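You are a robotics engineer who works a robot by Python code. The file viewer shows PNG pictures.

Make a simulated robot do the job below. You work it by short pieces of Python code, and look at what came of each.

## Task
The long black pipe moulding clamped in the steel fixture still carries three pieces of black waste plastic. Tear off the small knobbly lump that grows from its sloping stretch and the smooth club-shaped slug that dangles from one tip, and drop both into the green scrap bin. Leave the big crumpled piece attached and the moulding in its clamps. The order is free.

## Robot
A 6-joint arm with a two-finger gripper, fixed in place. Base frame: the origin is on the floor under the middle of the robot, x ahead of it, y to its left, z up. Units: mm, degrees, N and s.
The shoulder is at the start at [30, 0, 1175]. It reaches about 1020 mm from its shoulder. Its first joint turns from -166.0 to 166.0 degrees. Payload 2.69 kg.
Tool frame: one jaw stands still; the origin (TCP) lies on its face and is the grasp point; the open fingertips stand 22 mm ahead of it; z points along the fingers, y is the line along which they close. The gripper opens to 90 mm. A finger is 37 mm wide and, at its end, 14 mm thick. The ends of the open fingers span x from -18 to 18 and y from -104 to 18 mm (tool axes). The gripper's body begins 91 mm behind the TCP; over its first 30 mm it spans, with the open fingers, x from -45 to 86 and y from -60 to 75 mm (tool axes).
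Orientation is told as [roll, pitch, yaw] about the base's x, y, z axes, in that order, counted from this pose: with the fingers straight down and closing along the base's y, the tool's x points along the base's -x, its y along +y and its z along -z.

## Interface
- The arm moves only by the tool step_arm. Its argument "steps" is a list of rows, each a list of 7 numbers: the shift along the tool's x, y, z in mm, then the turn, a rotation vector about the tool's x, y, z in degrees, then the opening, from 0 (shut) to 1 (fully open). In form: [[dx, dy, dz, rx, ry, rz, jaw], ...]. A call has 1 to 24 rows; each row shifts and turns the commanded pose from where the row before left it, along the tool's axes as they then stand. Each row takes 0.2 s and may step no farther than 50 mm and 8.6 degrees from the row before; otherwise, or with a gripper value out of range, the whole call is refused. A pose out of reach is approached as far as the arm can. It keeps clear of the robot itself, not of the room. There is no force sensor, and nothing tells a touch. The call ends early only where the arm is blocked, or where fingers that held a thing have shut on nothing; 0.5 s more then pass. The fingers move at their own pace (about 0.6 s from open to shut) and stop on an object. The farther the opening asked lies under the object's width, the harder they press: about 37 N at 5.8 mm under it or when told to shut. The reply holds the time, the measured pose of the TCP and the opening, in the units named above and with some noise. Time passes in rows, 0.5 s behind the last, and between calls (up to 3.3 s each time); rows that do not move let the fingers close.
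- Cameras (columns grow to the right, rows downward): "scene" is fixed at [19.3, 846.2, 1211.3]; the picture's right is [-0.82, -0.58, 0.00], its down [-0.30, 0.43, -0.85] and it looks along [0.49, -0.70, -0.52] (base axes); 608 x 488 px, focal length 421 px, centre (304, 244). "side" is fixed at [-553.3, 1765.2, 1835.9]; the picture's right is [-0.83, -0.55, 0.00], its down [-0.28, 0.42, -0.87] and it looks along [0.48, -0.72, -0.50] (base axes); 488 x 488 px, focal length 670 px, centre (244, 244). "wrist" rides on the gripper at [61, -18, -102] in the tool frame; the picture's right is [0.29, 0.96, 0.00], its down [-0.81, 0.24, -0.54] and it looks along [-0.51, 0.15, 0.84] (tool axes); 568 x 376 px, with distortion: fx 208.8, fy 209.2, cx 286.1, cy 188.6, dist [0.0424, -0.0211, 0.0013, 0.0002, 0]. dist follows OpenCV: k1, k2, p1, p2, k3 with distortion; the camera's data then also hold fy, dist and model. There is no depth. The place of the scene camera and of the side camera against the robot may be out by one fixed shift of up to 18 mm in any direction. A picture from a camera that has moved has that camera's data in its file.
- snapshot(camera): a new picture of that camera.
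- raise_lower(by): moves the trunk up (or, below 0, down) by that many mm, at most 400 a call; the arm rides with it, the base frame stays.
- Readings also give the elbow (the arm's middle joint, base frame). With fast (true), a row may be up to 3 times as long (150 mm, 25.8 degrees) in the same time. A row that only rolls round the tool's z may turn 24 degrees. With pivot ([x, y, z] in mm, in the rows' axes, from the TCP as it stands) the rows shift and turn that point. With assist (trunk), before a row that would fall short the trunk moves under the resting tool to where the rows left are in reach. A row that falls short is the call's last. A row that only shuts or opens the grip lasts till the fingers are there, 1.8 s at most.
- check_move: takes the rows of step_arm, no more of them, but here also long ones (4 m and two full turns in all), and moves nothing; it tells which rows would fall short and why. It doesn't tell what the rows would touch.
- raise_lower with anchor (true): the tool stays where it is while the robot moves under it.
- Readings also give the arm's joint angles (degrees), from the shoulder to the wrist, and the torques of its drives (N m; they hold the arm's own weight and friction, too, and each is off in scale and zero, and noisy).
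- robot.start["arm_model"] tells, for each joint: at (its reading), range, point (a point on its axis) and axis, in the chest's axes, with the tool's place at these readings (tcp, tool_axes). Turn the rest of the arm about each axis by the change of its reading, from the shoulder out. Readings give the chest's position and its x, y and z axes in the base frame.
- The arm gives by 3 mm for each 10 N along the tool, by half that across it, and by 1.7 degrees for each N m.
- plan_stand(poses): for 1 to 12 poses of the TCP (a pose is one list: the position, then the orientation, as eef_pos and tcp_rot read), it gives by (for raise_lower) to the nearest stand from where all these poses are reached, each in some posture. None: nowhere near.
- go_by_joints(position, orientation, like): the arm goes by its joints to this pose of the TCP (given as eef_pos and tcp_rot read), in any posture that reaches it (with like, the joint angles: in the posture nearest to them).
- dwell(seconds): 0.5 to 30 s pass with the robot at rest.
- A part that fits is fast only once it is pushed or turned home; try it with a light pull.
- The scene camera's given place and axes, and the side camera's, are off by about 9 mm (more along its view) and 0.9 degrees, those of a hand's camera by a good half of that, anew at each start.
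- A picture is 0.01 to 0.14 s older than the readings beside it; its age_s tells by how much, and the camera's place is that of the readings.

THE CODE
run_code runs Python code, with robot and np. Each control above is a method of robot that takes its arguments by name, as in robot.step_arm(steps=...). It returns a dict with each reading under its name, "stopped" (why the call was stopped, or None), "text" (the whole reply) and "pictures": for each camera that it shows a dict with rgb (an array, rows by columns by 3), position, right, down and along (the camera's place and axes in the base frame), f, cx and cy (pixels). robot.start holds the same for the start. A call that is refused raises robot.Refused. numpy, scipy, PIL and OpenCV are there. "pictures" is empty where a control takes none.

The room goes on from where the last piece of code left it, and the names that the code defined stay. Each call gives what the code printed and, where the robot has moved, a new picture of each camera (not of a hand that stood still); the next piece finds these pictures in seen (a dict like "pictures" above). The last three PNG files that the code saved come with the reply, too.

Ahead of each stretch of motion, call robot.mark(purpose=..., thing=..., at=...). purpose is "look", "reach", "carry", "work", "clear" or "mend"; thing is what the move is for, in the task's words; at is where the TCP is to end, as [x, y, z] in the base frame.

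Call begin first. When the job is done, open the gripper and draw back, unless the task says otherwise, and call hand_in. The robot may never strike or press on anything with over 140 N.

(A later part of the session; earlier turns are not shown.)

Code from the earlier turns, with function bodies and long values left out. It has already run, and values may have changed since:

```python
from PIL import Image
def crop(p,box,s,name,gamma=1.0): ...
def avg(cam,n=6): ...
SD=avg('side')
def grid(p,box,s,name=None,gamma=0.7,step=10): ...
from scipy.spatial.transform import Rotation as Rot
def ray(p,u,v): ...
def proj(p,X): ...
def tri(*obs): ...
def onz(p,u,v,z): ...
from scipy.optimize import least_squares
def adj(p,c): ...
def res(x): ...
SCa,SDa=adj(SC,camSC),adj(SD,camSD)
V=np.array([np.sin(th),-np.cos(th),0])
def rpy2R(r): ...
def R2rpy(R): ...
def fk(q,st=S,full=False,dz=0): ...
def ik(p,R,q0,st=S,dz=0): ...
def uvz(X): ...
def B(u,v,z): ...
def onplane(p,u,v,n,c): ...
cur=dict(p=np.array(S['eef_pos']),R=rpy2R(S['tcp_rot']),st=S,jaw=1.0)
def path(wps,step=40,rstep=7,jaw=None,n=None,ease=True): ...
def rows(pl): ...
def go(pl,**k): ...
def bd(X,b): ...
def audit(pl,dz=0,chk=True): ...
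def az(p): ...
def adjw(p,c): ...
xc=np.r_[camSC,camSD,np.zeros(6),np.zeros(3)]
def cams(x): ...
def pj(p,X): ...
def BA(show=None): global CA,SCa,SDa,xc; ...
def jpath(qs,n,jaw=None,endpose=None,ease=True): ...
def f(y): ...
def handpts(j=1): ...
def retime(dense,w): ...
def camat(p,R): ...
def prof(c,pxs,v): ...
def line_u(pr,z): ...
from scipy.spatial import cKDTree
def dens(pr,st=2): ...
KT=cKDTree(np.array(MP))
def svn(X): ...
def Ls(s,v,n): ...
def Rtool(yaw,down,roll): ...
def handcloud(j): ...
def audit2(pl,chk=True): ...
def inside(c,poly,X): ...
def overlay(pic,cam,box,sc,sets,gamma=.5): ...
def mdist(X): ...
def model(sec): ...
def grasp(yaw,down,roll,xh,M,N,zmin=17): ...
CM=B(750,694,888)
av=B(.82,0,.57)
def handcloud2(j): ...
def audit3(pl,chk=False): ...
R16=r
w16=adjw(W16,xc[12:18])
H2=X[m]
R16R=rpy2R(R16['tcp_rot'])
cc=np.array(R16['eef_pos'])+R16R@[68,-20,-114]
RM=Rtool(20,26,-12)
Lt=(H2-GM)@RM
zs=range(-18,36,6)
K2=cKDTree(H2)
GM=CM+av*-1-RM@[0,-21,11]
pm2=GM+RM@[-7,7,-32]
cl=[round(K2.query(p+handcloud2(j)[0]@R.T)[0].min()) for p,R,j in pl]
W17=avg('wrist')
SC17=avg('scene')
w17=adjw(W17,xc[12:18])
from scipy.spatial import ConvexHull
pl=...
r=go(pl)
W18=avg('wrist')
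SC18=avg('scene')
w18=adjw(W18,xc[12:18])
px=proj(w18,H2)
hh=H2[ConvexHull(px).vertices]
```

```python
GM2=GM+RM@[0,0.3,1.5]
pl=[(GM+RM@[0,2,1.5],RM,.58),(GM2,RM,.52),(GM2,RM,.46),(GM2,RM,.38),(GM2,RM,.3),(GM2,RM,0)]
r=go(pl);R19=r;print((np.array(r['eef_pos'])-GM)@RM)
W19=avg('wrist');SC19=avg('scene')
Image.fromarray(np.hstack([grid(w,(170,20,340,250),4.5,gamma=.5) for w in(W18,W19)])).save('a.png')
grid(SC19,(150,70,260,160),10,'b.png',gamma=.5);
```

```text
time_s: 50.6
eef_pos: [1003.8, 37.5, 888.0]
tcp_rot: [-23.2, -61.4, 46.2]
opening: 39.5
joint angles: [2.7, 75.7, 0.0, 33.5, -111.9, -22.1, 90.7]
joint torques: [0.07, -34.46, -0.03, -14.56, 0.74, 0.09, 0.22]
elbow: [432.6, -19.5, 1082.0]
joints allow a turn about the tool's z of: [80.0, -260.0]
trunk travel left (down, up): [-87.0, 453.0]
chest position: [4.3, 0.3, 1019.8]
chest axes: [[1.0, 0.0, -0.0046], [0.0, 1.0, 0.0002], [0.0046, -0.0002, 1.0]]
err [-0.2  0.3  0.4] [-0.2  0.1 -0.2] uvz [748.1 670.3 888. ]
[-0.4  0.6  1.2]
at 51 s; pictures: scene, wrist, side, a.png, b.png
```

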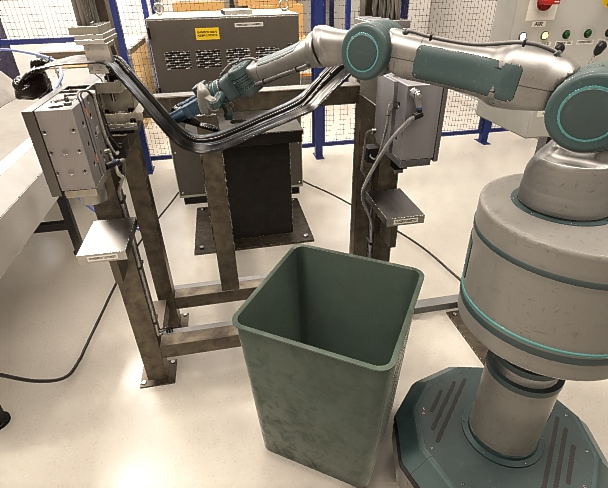

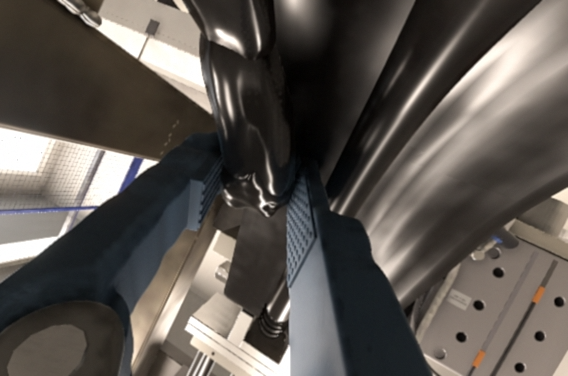

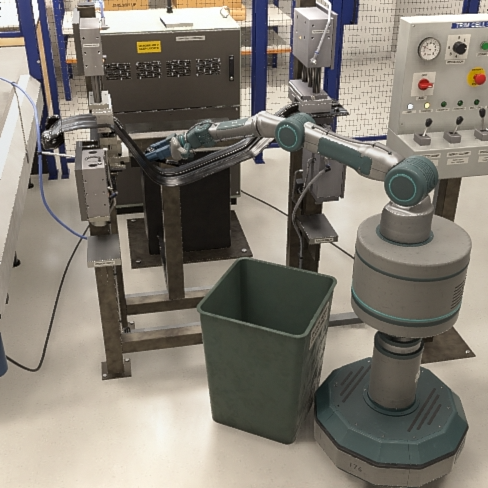

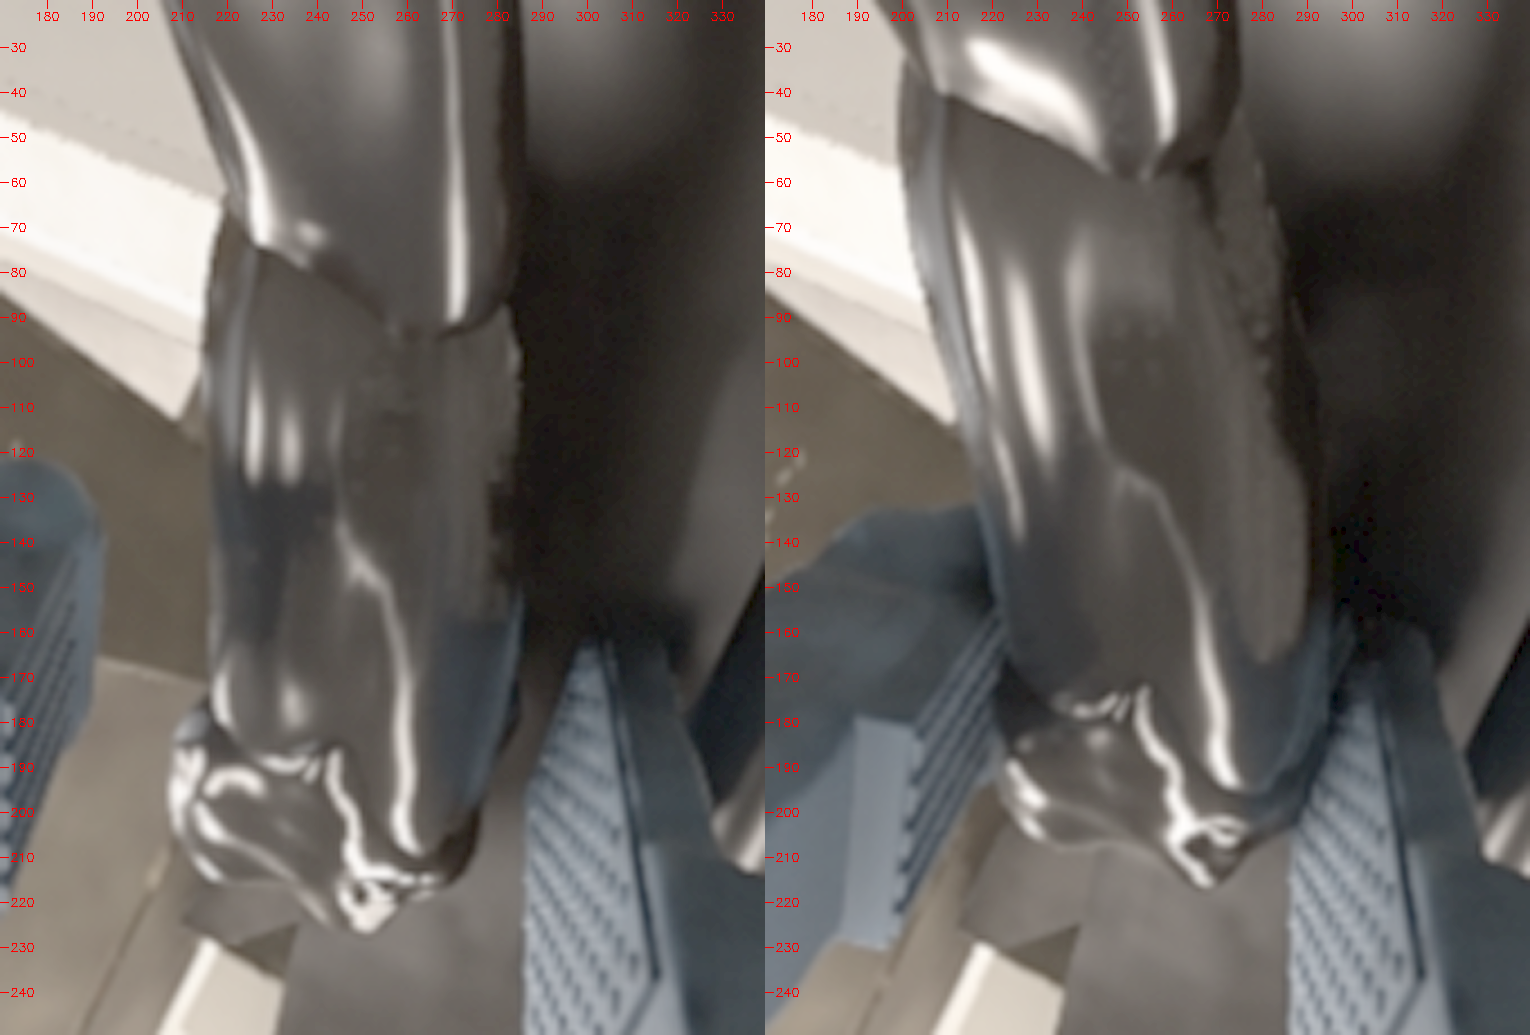

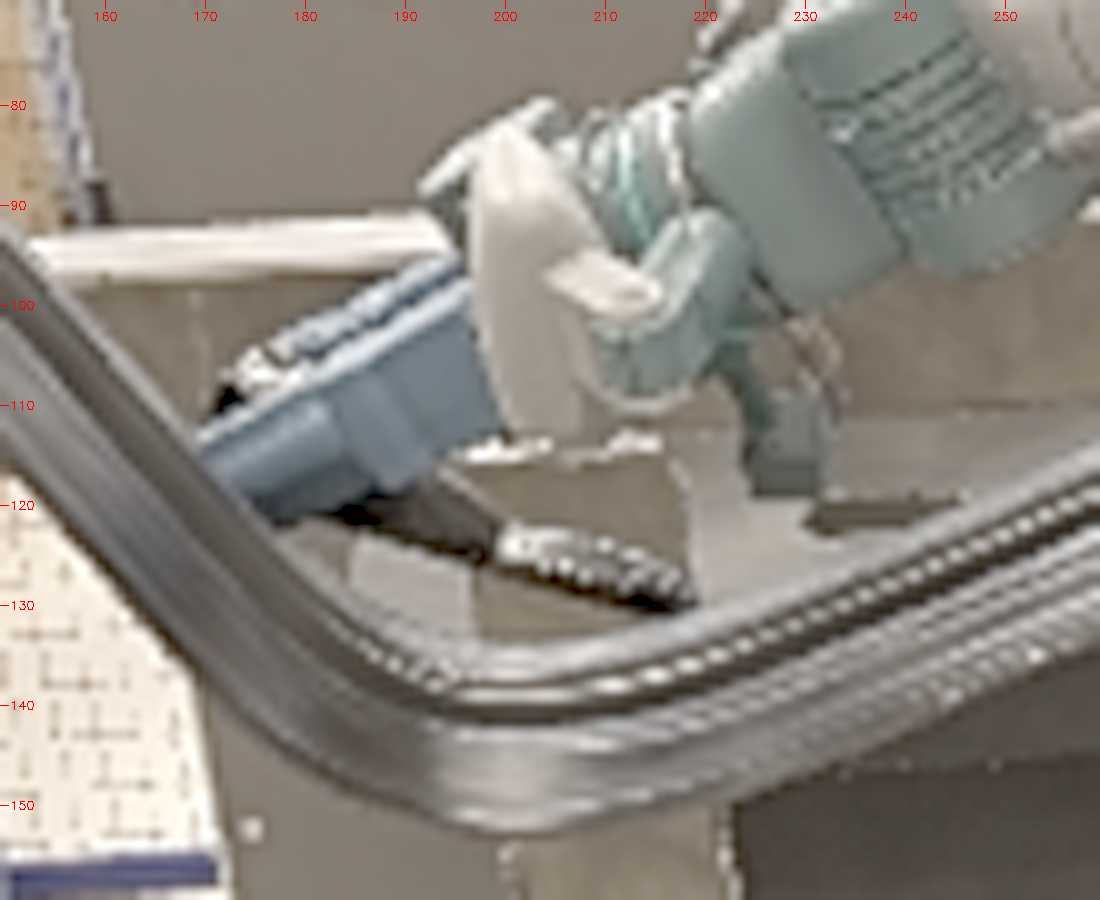

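```python
w19=adjw(W19,xc[12:18]);SD19=avg('side')
F_={'crease':([(w16,266,98),(w17,248,148),(w18,244,186)],[(w19,253.5,172)]),
'ring':([(w16,276,127.5),(w17,253.5,177.5),(w18,250,218.5)],[(w19,268,208.5)]),
'horn':([(w16,270,142),(w17,252.5,189.5),(w18,251,226.5)],[(w19,268,216.5)]),
'corner':([(w16,288,127),(w17,273,176),(w18,272,214)],[(w19,289,201)]),
'notch':([(w16,243.5,94),(w17,225,141),(w18,216,174)],[(w19,223,165)]),
'neckL':([(w17,235,51),(w18,227,74.5)],[(w19,209.5,41)]),
'neckR':([(w16,281,8.5),(w17,269,64.5),(w18,270,92.5),(SCa,192.5,123)],[(w19,257,56),(SCa,199,123.7)]),
'rearc':([(w16,245,132),(w17,227,179),(w18,218,215)],[(w19,231,206)]),
}
A_=[];Ob=[]
for k,(o,n_) in F_.items():
    X_,e=tri(*o);print(k,uvz(X_),e);A_.append(X_);Ob.append(n_)
A_.append(B(665.3,694,822.5));Ob.append([(SCa,219.5,130)])
A_=np.array(A_)
def tf(y,X):return (X-CM)@Rot.from_rotvec(y[3:]).as_matrix().T+CM+y[:3]
s=least_squares(lambda y:np.concatenate([pj(c,Y)-(a,b) for Y,o in zip(tf(y,A_),Ob) for c,a,b in o]),np.zeros(6),loss='soft_l1',x_scale='jac')
print(uvz(s.x[:3]),np.degrees(s.x[3:]),s.fun)
P19=np.array(R19['eef_pos']);RR=rpy2R(R19['tcp_rot'])
for k,Y in zip(list(F_)+['tip'],tf(s.x,A_)):print(k,uvz(Y),(Y-P19)@RR)
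poly18=[(205,0),(219,63),(215,90),(215,120),(215.5,174),(207.5,185),(207,202),(216,216),(234,217),(243,227),(253,227),(271,216),(277,205),(285,182),(286,150),(286,95),(287,0)]
poly19=[(186,0),(200,32),(198.5,55),(208,100),(218,135),(222,165),(217,180),(222,198),(232,209),(250,209),(266,218),(275,212),(290,201),(299,175),(296,120),(285,70),(276,40),(276,0)]
poly15=[(-200,-300),(103,0),(128,29),(145,37),(161,41),(178,33),(195,35),(215,40),(225,33),(227,0)]
H3=tf(s.x,H2[inside(w18,poly18,H2)]);H3=H3[inside(w19,poly19,H3)];Lt=(H3-P19)@RR
zs=range(-24,36,6);print('   ',list(zs))
for x_ in range(-24,33,6):
    print(x_,[ (round(float(Lt[k,1].max())) if k.any() else None) for z_ in zs for k in[(abs(Lt[:,0]-x_)<3)&(abs(Lt[:,2]-z_)<3)]],[ (round(float(Lt[k,1].min())) if k.any() else None) for z_ in zs for k in[(abs(Lt[:,0]-x_)<3)&(abs(Lt[:,2]-z_)<3)]])
print('centroid',Lt.mean(0))
W19b=avg('wrist');grid(W19b,(180,110,330,250),9,'a.png',gamma=.45);print(np.abs(W19b['rgb'][20:220,200:300].astype(int)-W19['rgb'][20:220,200:300]).mean())
grid(SD19,(135,125,205,185),14,'b.png',gamma=.5);
```

```text
crease [737.9 686.6 895.3] [0.2 0.1 0.1]
ring [743.4 676.1 910.8] [1.5 0.5 1.1]
horn [768.9 681.  921.8] [0.3 0.3 0.6]
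corner [760.8 669.6 905.5] [0.3 0.8 0.6]
notch [742.6 705.5 897.3] [0.5 0.1 0.5]
neckL [705.2 699.7 856.8] [0.1 0.1]
neckR [718.4 687.9 853. ] [1.  2.3 1.2 3.8]
rearc [758.  700.4 922. ] [0.5 0.8 0.3]
[-11.3  -1.1 -10.8] [-9.7 -0.5  2.6] [-0.8  0.5 -1.  -0.2 -0.1 -0.7  0.6 -1.9 -0.2  0.1 -1.  -0.8  4.   2.3
 -0.2  2.3  1.9  2.3 -0.6  1.3]
crease [727.1 685.  884.8] [ 13.1 -19.6 -10.5]
ring [733.8 672.4 898.1] [ -2.   -8.3 -15.5]
horn [760.5 674.9 906.7] [-22.3  -3.9   3.6]
corner [750.1 666.  890.1] [-2.9  4.3 -0.9]
notch [733.  703.3 888.6] [  7.3 -35.5  -0.7]
neckL [691.2 704.3 852.3] [ 59.2 -42.6 -18.7]
neckR [703.3 692.5 845.5] [ 59.2 -26.6 -10.1]
rearc [750.7 694.4 910.6] [-20.7 -25.9   1. ]
tip [647.6 704.6 822.3] [106.4 -50.7 -41.3]
    [-24, -18, -12, -6, 0, 6, 12, 18, 24, 30]
-24 [None, None, None, None, -3, -2, 0, 0, -10, -19] [None, None, None, None, -28, -32, -34, -36, -37, -39]
-18 [None, None, None, -4, -2, 0, 3, 7, 7, 2] [None, None, None, -24, -33, -36, -37, -38, -39, -40]
-12 [None, None, -4, -1, 3, 6, 7, 9, 9, 2] [None, None, -21, -30, -36, -38, -38, -39, -40, -40]
-6 [None, -5, -1, 3, 4, 6, 8, 9, 9, 0] [None, -15, -24, -35, -38, -38, -39, -39, -40, -40]
0 [-5, -2, 1, 3, 4, 6, 6, 7, 7, -2] [-6, -17, -26, -36, -37, -38, -38, -38, -38, -38]
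6 [-2, 0, 2, 3, 3, 4, 4, 6, 6, -4] [-7, -18, -28, -36, -37, -37, -37, -38, -38, -39]
12 [-1, -1, 0, 1, 2, 3, 4, 5, 2, -7] [-9, -19, -29, -37, -37, -38, -39, -39, -40, -40]
18 [-3, -2, -1, 0, 1, 2, 3, 3, -4, -14] [-11, -21, -31, -38, -39, -39, -40, -41, -41, -42]
24 [-3, -2, -1, -1, 0, 1, 1, -3, -11, -20] [-12, -22, -32, -40, -40, -41, -42, -42, -43, -44]
30 [-4, -4, -3, -3, -2, -2, -2, -10, -19, -27] [-13, -23, -34, -42, -42, -43, -44, -45, -46, -46]
centroid [ 12.9 -21.6   9.7]
1.0495166666666667
at 51 s; pictures: a.png, b.png
```

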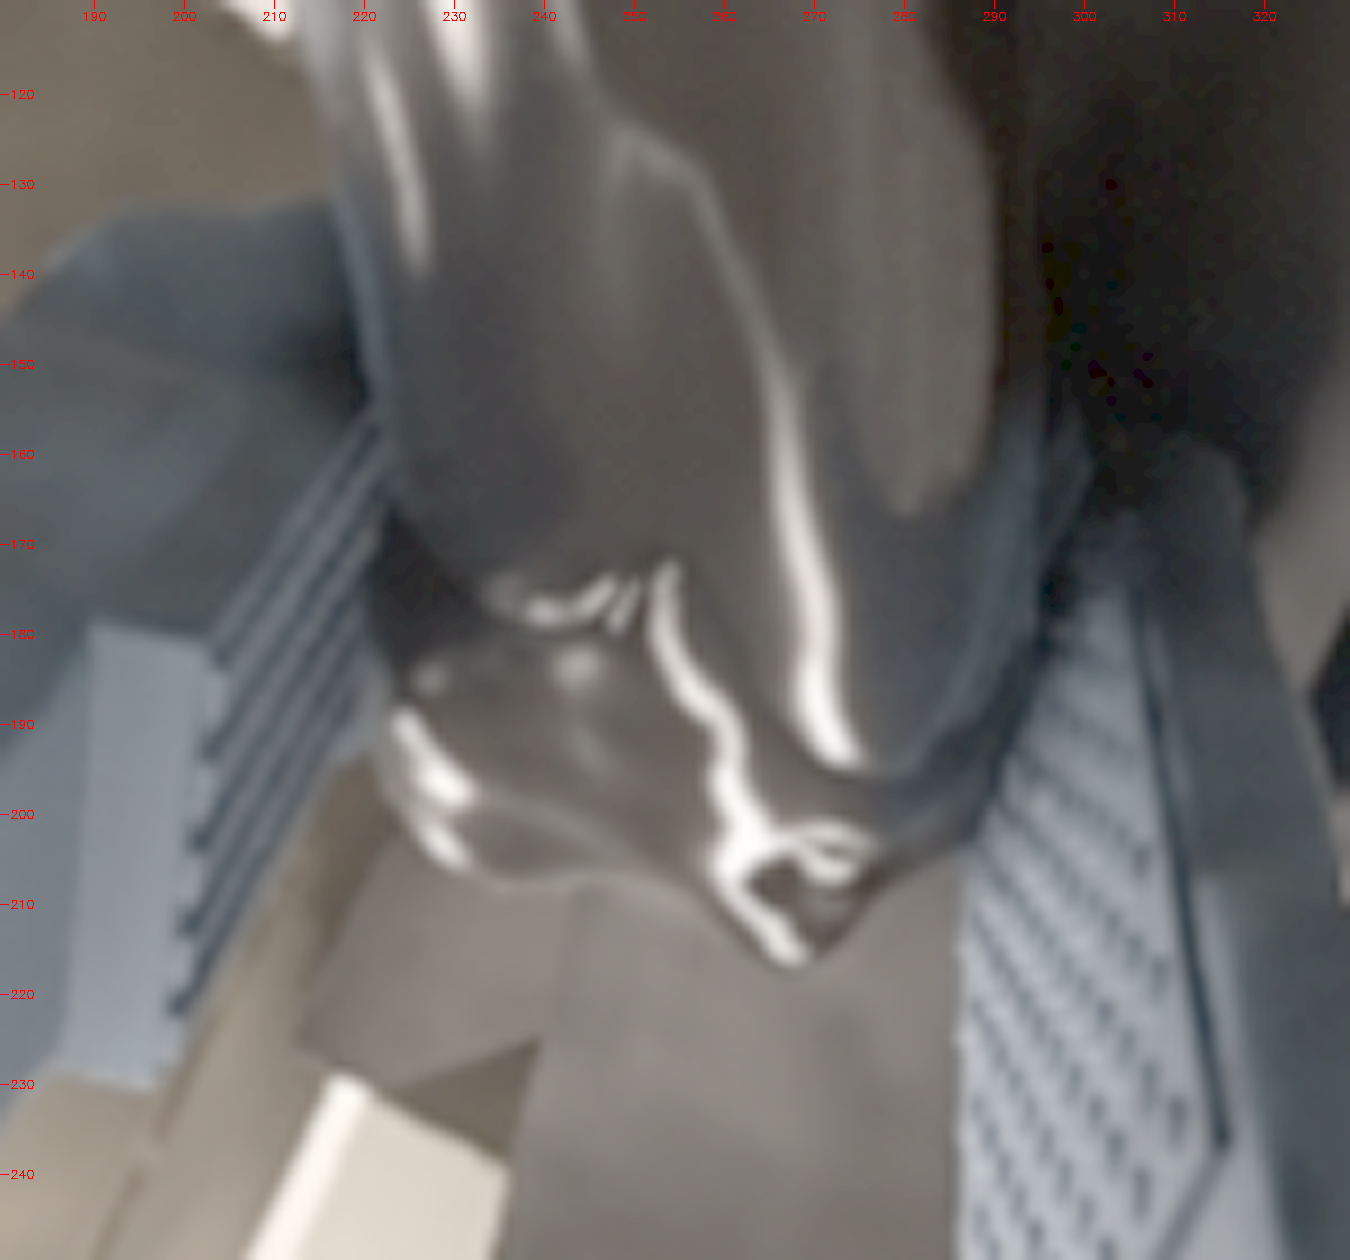

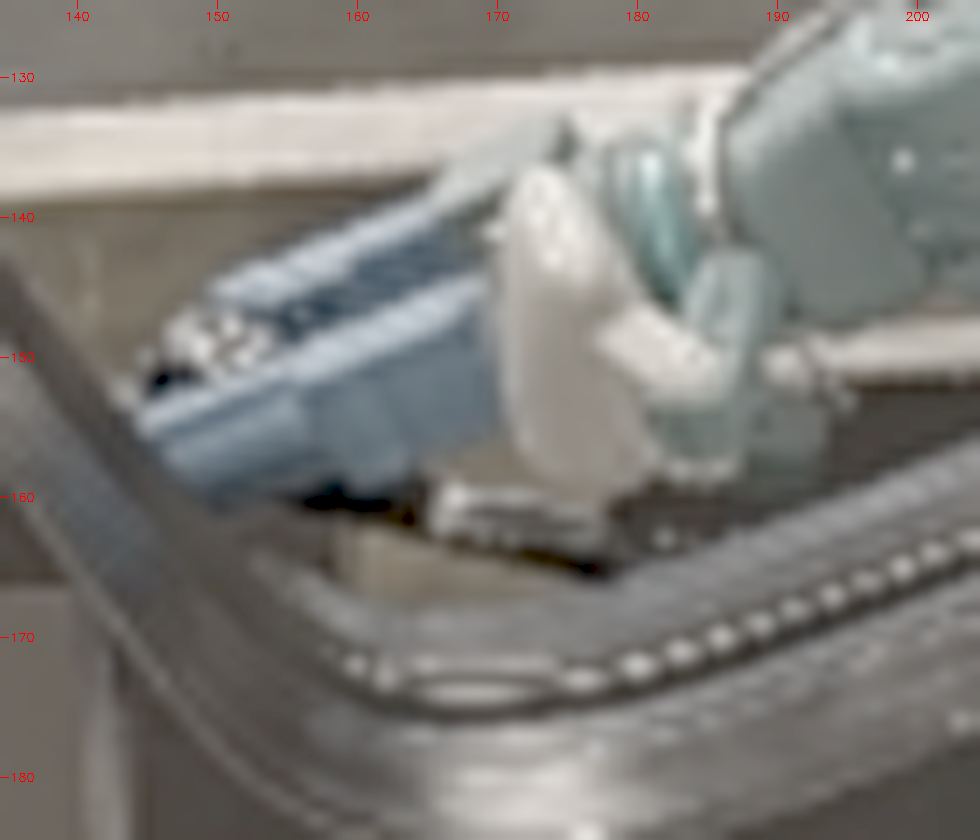

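```python
p0=cur['p'].copy()
robot.mark(purpose='carry',thing='small knobbly lump',at=[455,120,560])
pl=[(p0+B(*a),RM,0) for a in((-1.5,-.3,2),(-5,-2,7),(-10,-5,16),(-16,-11,28),(-22,-19,41),(-27,-28,52),(-30,-34,58))]
audit3(pl)
r=go(pl);R20=r
W20=avg('wrist',2);SC20=avg('scene',2)
Image.fromarray(np.hstack([grid(w,(170,0,340,240),4.5,gamma=.5) for w in(W19,W20)])).save('a.png')
grid(SC20,(150,60,270,160),9,'b.png',gamma=.5);
```

```text
[747. 670. 890.] [   3.   77.   31. -115.  -22.   94.] e0.0 fing 7 cam 13 body 61 beam 84 armbox 42
[743. 669. 895.] [   3.   75.   34. -112.  -22.   91.] e0.0 fing 12 cam 17 body 65 beam 86 armbox 49
[738. 666. 904.] [   3.   73.   38. -108.  -22.   87.] e0.0 fing 12 cam 23 body 72 beam 89 armbox 61
[732. 660. 916.] [   3.   69.   43. -104.  -21.   83.] e0.0 fing 19 cam 33 body 83 beam 95 armbox 77
[726. 652. 929.] [   3.   66.   48. -100.  -21.   78.] e0.0 fing 30 cam 43 body 95 beam 106 armbox 95
[721. 643. 940.] [  3.  63.  52. -97. -20.  75.] e0.0 fing 40 cam 52 body 107 beam 117 armbox 111
[718. 637. 946.] [  3.  61.  55. -94. -20.  72.] e0.0 fing 46 cam 56 body 112 beam 125 armbox 120
time_s: 53.1
eef_pos: [957.2, 39.2, 946.3]
tcp_rot: [-23.1, -61.4, 46.0]
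opening: 39.3
joint angles: [2.6, 60.0, 0.0, 56.8, -92.6, -20.4, 70.3]
joint torques: [0.83, -32.46, 0.75, -14.81, 0.68, -0.31, 0.18]
elbow: [401.0, -16.6, 1187.6]
joints allow a turn about the tool's z of: [100.0, -240.0]
trunk travel left (down, up): [-87.0, 453.0]
chest position: [4.2, 0.4, 1019.8]
chest axes: [[1.0, 0.0, -0.0045], [0.0, 1.0, 0.0001], [0.0045, -0.0001, 1.0]]
err [-1.6 -1.6  0.7] [-0.1  0.1 -0.1] uvz [715.8 636.7 946.3]
at 53 s; pictures: scene, wrist, side, a.png, b.png
```

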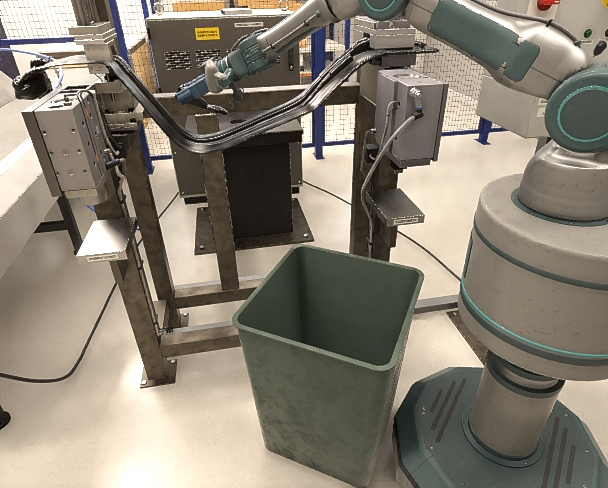

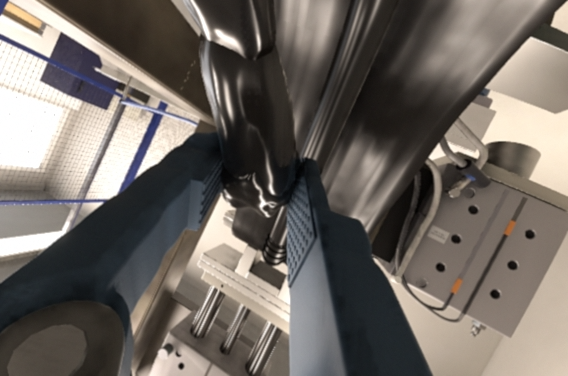

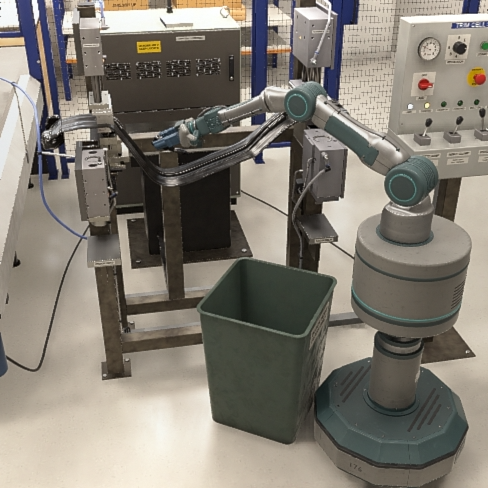

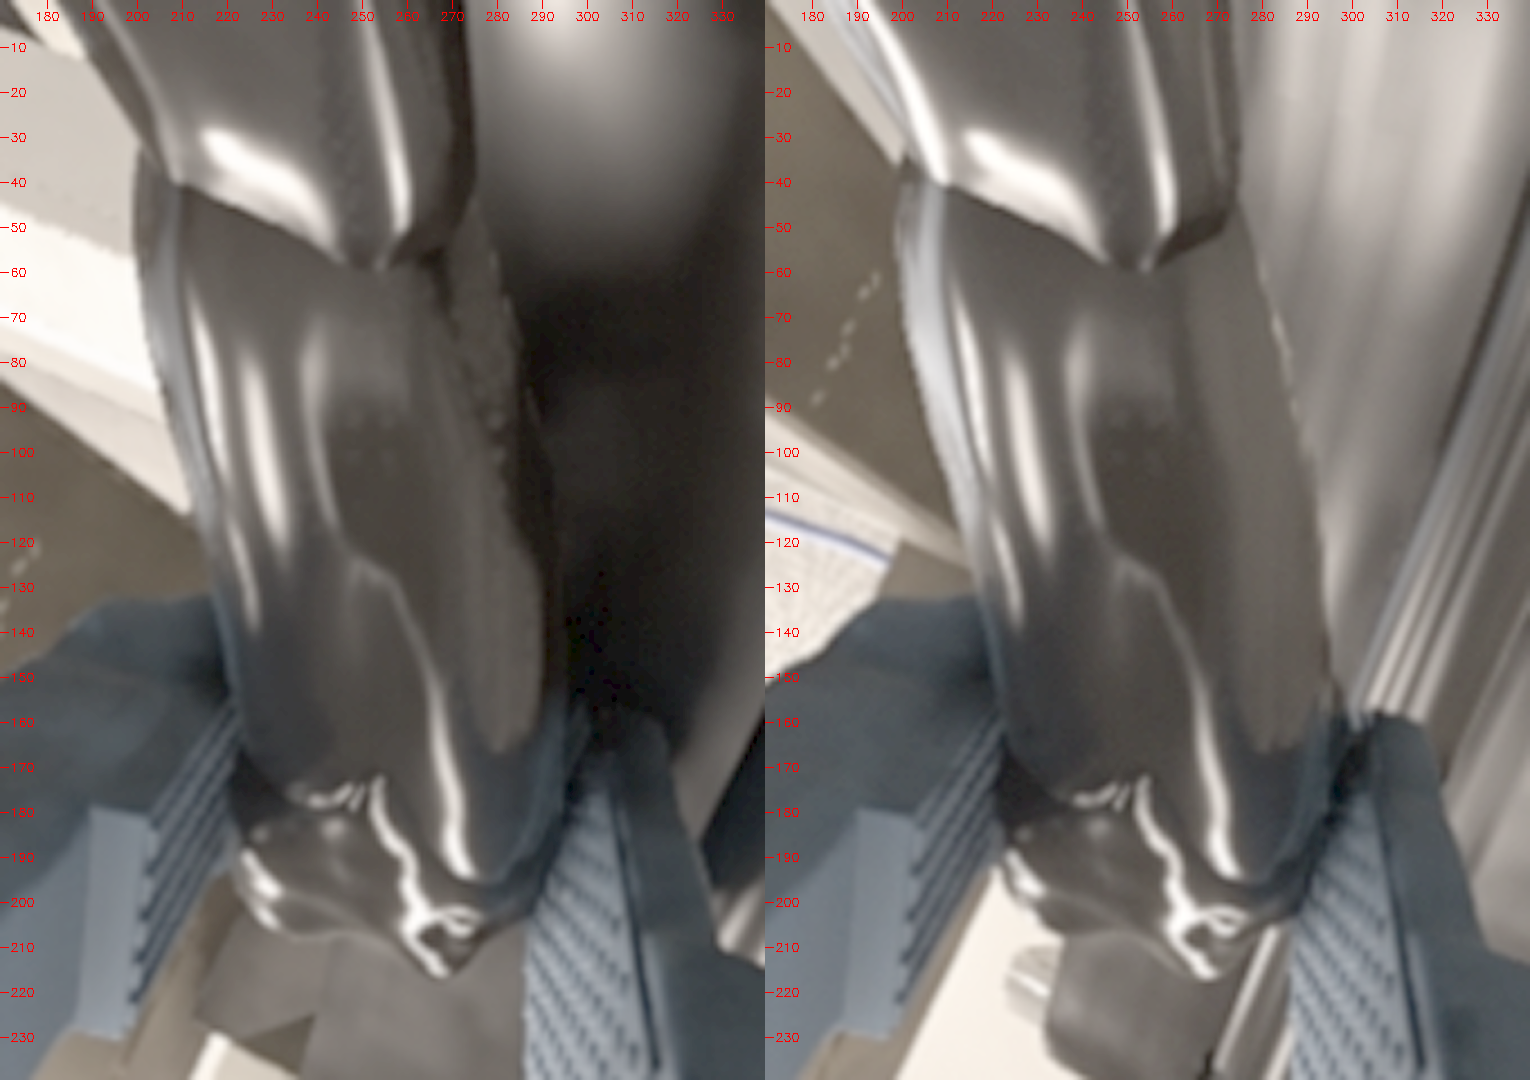

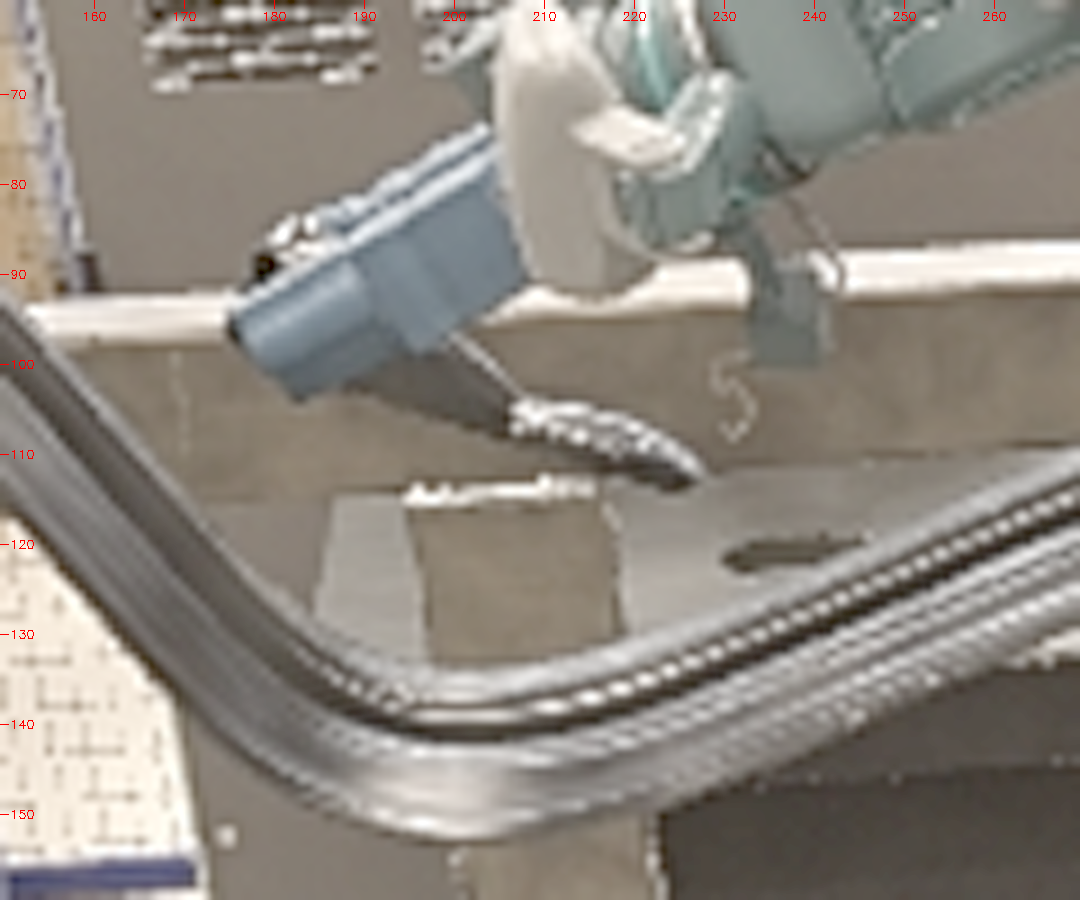

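```python
held=np.array([[110,-55,-43],[110,-35,-43],[60,-45,-5],[60,-10,-5],[0,-20,32],[-25,-20,20]])
bin2=np.array([492,132,575.])
pl=path([([810,92,935],Rtool(14,29,-5)),([625,120,790],Rtool(13,46,0)),(bin2,Rtool(15.8,70,0))],n=600,ease=False,jaw=0)
pl=retime(pl,[8,18,27,34]+[38]*12+[32,24,15,7])
rr=np.array(rows(pl));print(np.linalg.norm(rr[:,:3],axis=1),np.linalg.norm(rr[:,3:6],axis=1))
print([round(KT.query(p+held@R.T)[0].min()) for p,R,j in pl]);print(pl[-1][0]+held@pl[-1][1].T)
audit3(pl,True)
```

```text
[ 8.9 18.9 27.7 36.  39.5 39.9 40.2 39.9 39.7 40.3 39.4 40.3 39.6 40.3
 39.9 39.7 34.2 24.6 16.   7.5] [0.7 1.4 2.1 2.7 2.8 2.8 2.8 2.9 3.  3.2 3.3 3.5 3.6 3.8 3.8 3.9 3.4 2.4
 1.6 0.7]
[27, 24, 20, 27, 26, 60, 79, 105, 122, 141, 164, 193, 224, 259, 294, 331, 363, 387, 403, 410]
[[393.4  46.9 577.8]
 [387.9  66.2 577.8]
 [448.4  72.9 559.2]
 [438.8 106.6 559.2]
 [508.  115.7 544.9]
 [526.6 121.  564.8]]
[714. 629. 946.] [  2.  60.  58. -90. -19.  68.] e0.0 fing 49 cam 56 body 110 beam 133 armbox 129
[706. 612. 947.] [  1.  56.  65. -80. -18.  59.] e0.0 fing 57 cam 59 body 107 beam 151 armbox 147
[694. 587. 947.] [  0.  52.  73. -65. -18.  47.] e0.0 fing 75 cam 64 body 102 beam 176 armbox 158
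[678. 554. 946.] [ -1.  48.  82. -49. -18.  32.] e0.0 fing 94 cam 67 body 103 beam 207 armbox 165
[660. 520. 941.] [ -3.  44.  91. -34. -19.  21.] e0.0 fing 98 cam 83 body 100 beam 240 armbox 165
[640. 486. 931.] [ -5.  40.  98. -23. -20.  13.] e0.0 fing 95 cam 107 body 101 beam 272 armbox 160
[620. 456. 915.] [ -6.  38. 105. -16. -22.   8.] e0.0 fing 100 cam 131 body 110 beam 302 armbox 151
[600. 429. 893.] [ -7.  37. 110. -11. -23.   5.] e0.0 fing 115 cam 156 body 126 beam 328 armbox 142
[581. 404. 869.] [ -9.  37. 115.  -8. -24.   3.] e0.0 fing 130 cam 180 body 145 beam 351 armbox 133
[562. 382. 841.] [ -9.  37. 118.  -5. -25.   2.] e0.0 fing 149 cam 205 body 151 beam 369 armbox 126
[545. 362. 812.] [-10.  39. 121.  -4. -26.   2.] e0.0 fing 173 cam 229 body 162 beam 387 armbox 121
[528. 342. 781.] [-11.  41. 123.  -3. -27.   1.] e0.0 fing 197 cam 253 body 177 beam 402 armbox 118
[513. 325. 749.] [-12.  43. 124.  -2. -27.   1.] e0.0 fing 224 cam 277 body 196 beam 417 armbox 119
[498. 308. 715.] [-13.  46. 125.  -2. -27.   1.] e0.0 fing 253 cam 302 body 219 beam 431 armbox 120
[484. 292. 681.] [-13.  50. 125.  -1. -26.   0.] e0.0 fing 284 cam 327 body 244 beam 447 armbox 124
[471. 277. 647.] [-14.  54. 124.  -0. -26.   0.] e0.0 fing 316 cam 351 body 265 beam 464 armbox 128
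[461. 264. 617.] [-15.  57. 123.  -0. -25.   0.] e0.0 fing 345 cam 373 body 284 beam 481 armbox 133
[453. 255. 596.] [-15.  60. 122.   0. -24.  -0.] e0.0 fing 366 cam 388 body 299 beam 490 armbox 137
[448. 250. 582.] [-16.  61. 121.   0. -23.  -0.] e0.0 fing 379 cam 398 body 308 beam 497 armbox 140
[446. 247. 575.] [-16.  62. 121.   0. -23.  -0.] e0.0 fing 385 cam 403 body 310 beam 500 armbox 141
every row is in reach
at 53 s; pictures: scene, wrist, side
```

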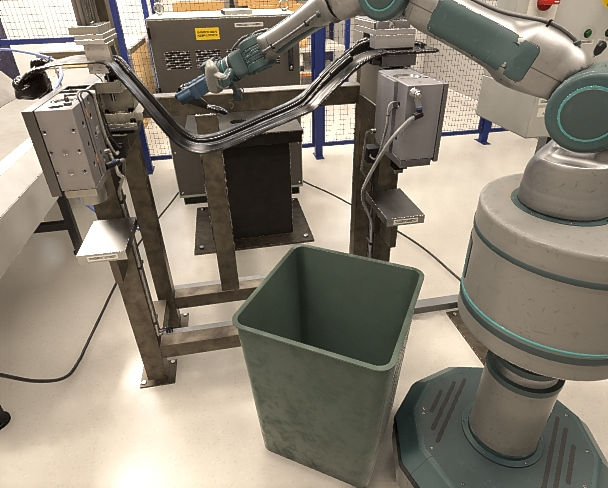

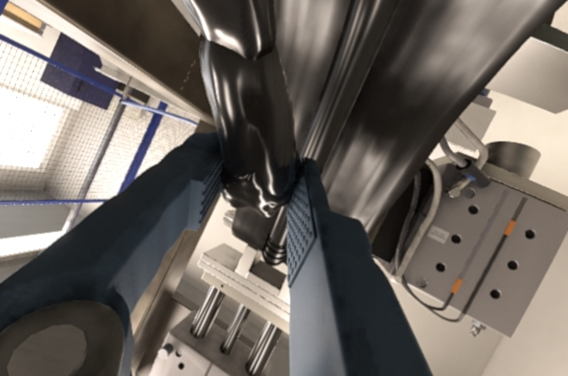

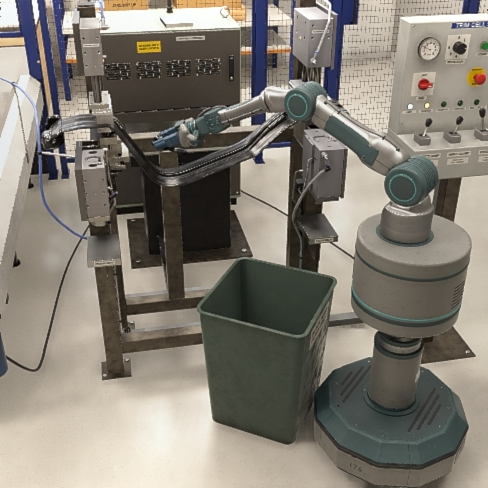

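```python
bin2=np.array([487,130,555.])
pl=path([([812,92,958],Rtool(14,29,-5)),([620,120,795],Rtool(13,51,0)),(bin2,Rtool(az(bin2),82,0))],n=600,ease=False,jaw=0)
pl=retime(pl,[8,18,27,34]+[38]*13+[32,24,15,7])
cl=[round(KT.query(p+held@R.T)[0].min()) for p,R,j in pl];print(cl);audit3(pl[::3])
t=robot.check_move(steps=rows(pl))['text'];print(t);assert 'every row' in t and min(cl)>=25
robot.mark(purpose='carry',thing='small knobbly lump',at=bin2.tolist())
r=go(pl)
```

```text
[28, 29, 29, 41, 40, 64, 88, 108, 125, 141, 158, 183, 211, 244, 279, 315, 352, 386, 409, 425, 432]
[715. 629. 947.] [  2.  60.  58. -90. -20.  69.] e0.0 fing 50 cam 57 body 111 beam 133 armbox 129
[679. 556. 961.] [ -1.  47.  82. -52. -17.  36.] e0.0 fing 101 cam 79 body 116 beam 207 armbox 171
[621. 456. 939.] [ -6.  36. 104. -18. -18.  10.] e0.0 fing 115 cam 140 body 125 beam 302 armbox 164
[564. 384. 863.] [ -9.  34. 117.  -7. -19.   3.] e0.0 fing 148 cam 200 body 157 beam 367 armbox 137
[517. 331. 767.] [-12.  40. 122.  -3. -17.   2.] e0.0 fing 210 cam 261 body 183 beam 408 armbox 125
[477. 286. 664.] [-14.  50. 120.  -1. -13.   1.] e0.0 fing 297 cam 326 body 241 beam 448 armbox 131
[447. 252. 576.] [-15.  61. 115.   0.  -7.  -0.] e0.0 fing 371 cam 381 body 279 beam 484 armbox 144
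every row is in reach
time_s: 58.3
eef_pos: [486.3, 130.5, 555.7]
tcp_rot: [0.2, -8.2, 15.6]
opening: 39.3
joint angles: [-15.8, 63.6, 0.0, 113.6, -1.2, -5.5, 1.4]
joint torques: [1.53, -24.12, -0.42, -3.53, 0.04, -0.4, 0.18]
elbow: [396.5, 103.9, 1165.2]
joints allow a turn about the tool's z of: [180.0, -180.0]
trunk travel left (down, up): [-87.0, 453.0]
chest position: [2.7, 1.0, 1019.5]
chest axes: [[1.0, 0.0, -0.0034], [0.0, 1.0, -0.0008], [0.0034, 0.0008, 1.0]]
err [-0.7  0.5  0.7] [-0.2 -0.2  0.2] uvz [440.5 243.9 555.7]
at 58 s; pictures: scene, wrist, side
```

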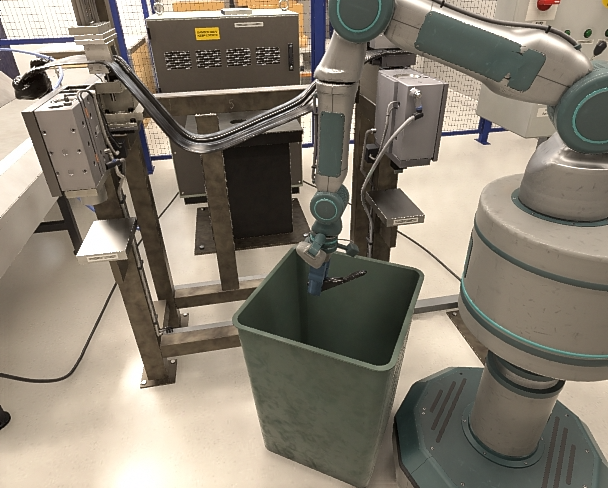

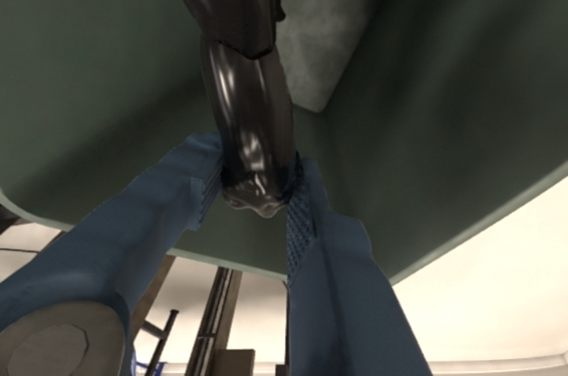

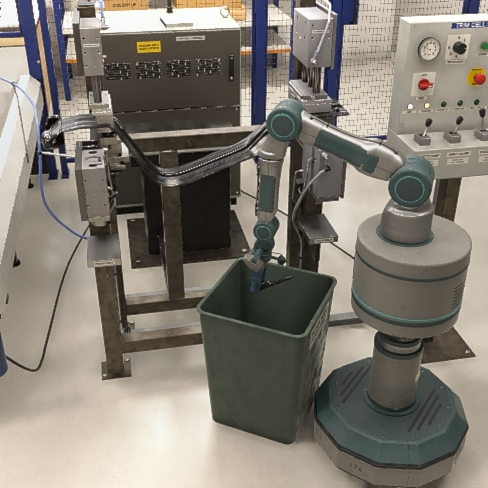

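```python
end=np.array([480,128,740.])
robot.mark(purpose='clear',thing='small knobbly lump',at=end.tolist())
pl=[(cur['p'],cur['R'],1.0)]+path([(end,Rtool(az(end),92,0))],step=36,jaw=1.0)
audit3(pl)
r=go(pl);held=None
W21=avg('wrist');SC21=avg('scene');SD21=avg('side')
grid(W21,(170,0,420,160),5,'a.png',gamma=.5)
Image.fromarray(np.vstack([grid(w,(20,70,370,200),4,gamma=.7,step=20) for w in(SD,SD21)])).save('b.png')
```

```text
[441. 245. 555.] [-16.  64. 113.  -0.  -5.   0.] e0.0 fing 366 cam 395 body 283 beam 493 armbox 147
[440. 244. 570.] [-16.  62. 113.  -0.  -3.   0.] e0.0 fing 356 cam 385 body 279 beam 489 armbox 147
[439. 244. 601.] [-16.  58. 115.   1.   2.  -1.] e0.0 fing 335 cam 367 body 272 beam 480 armbox 148
[438. 243. 632.] [-16.  53. 116.   0.   7.  -0.] e0.0 fing 316 cam 351 body 268 beam 474 armbox 150
[437. 243. 663.] [-16.  49. 117.   0.  12.  -0.] e0.0 fing 299 cam 337 body 257 beam 469 armbox 153
[436. 242. 694.] [-16.  45. 117.   0.  17.  -0.] e0.0 fing 283 cam 325 body 248 beam 466 armbox 157
[435. 242. 725.] [-16.  42. 117.   0.  23.  -0.] e0.0 fing 270 cam 315 body 241 beam 458 armbox 162
[434. 241. 740.] [-16.  40. 116.   0.  26.  -0.] e0.0 fing 264 cam 312 body 239 beam 454 armbox 166
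time_s: 61.2
eef_pos: [480.2, 126.9, 740.6]
tcp_rot: [-0.1, 2.1, 15.6]
opening: 90.1
joint angles: [-15.8, 39.4, 0.0, 117.2, -0.3, 25.2, 0.4]
joint torques: [1.45, -22.15, -0.27, -7.3, 0.13, 0.03, 0.14]
elbow: [306.6, 81.0, 1310.3]
joints allow a turn about the tool's z of: [170.0, -170.0]
trunk travel left (down, up): [-87.0, 453.0]
chest position: [2.4, 1.0, 1019.4]
chest axes: [[1.0, 0.0, -0.003], [0.0, 1.0, -0.0007], [0.003, 0.0007, 1.0]]
err [ 0.2 -1.1  0.6] [0.1 0.1 0.2] uvz [433.6 242.3 740.6]
at 61 s; pictures: scene, wrist, side, a.png, b.png
```

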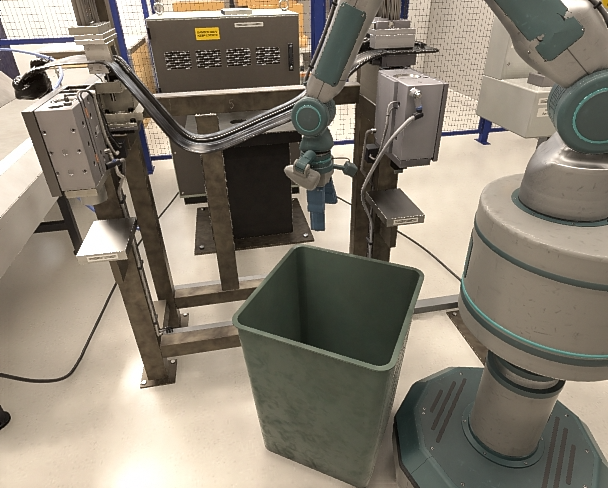

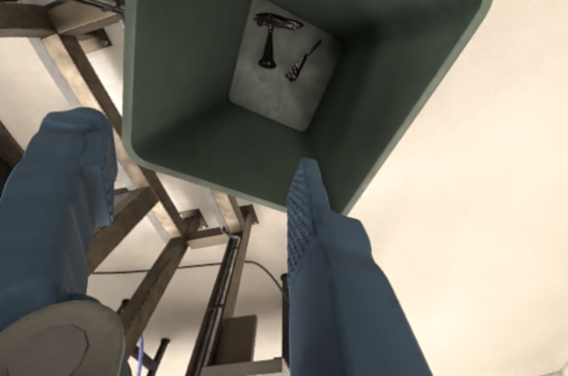

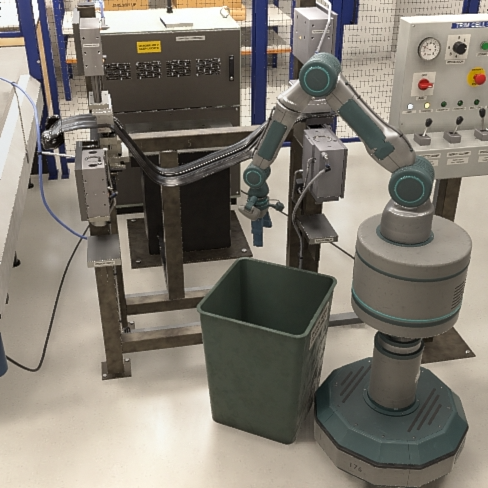

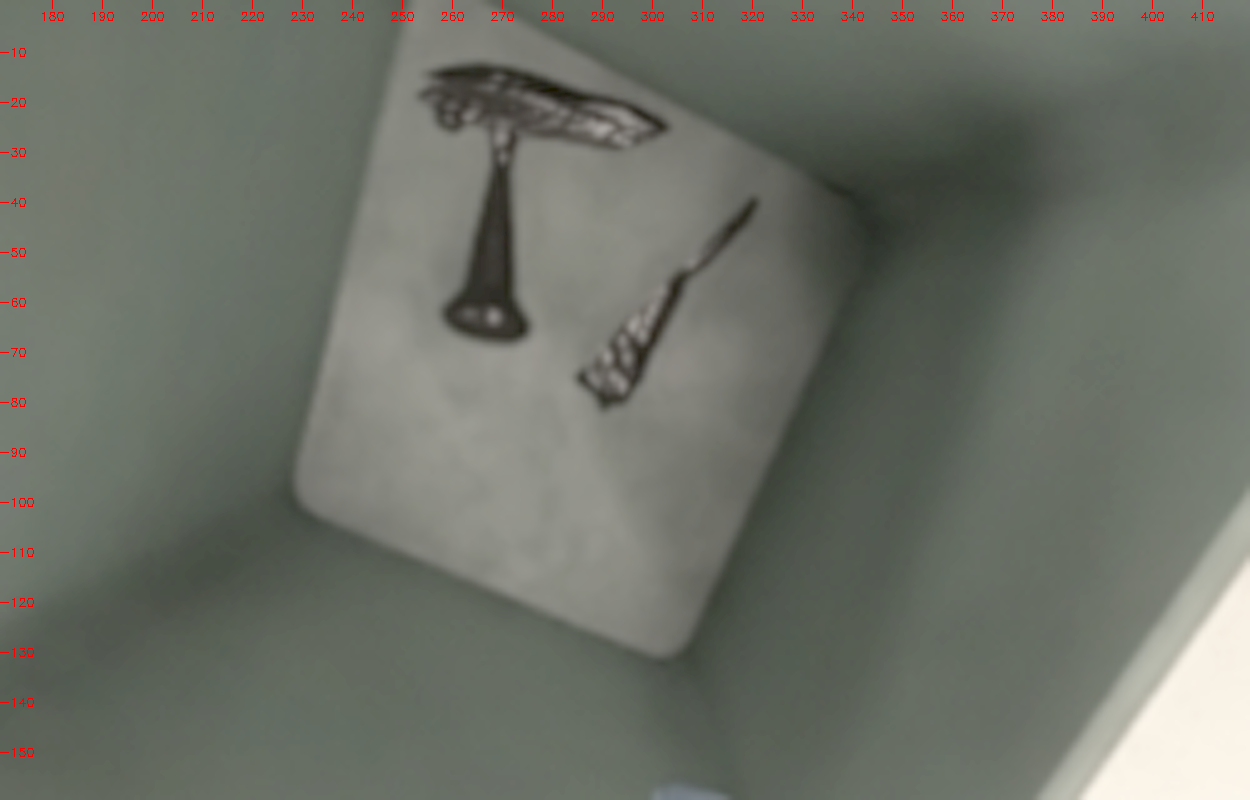

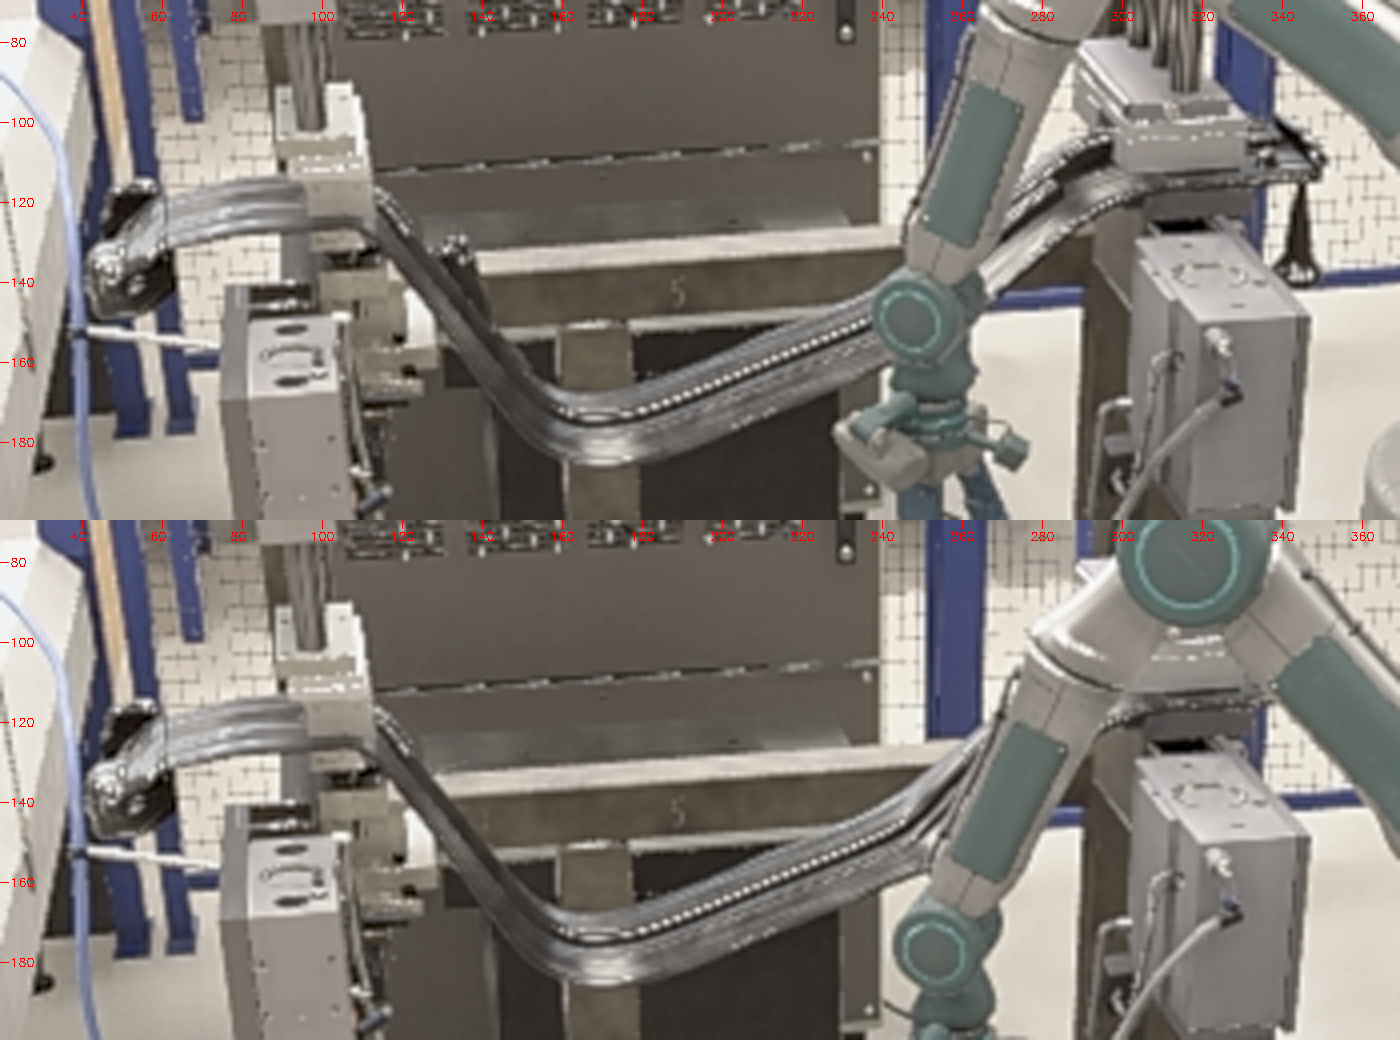

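Request:
hand_in()

```text
Handed in.
```

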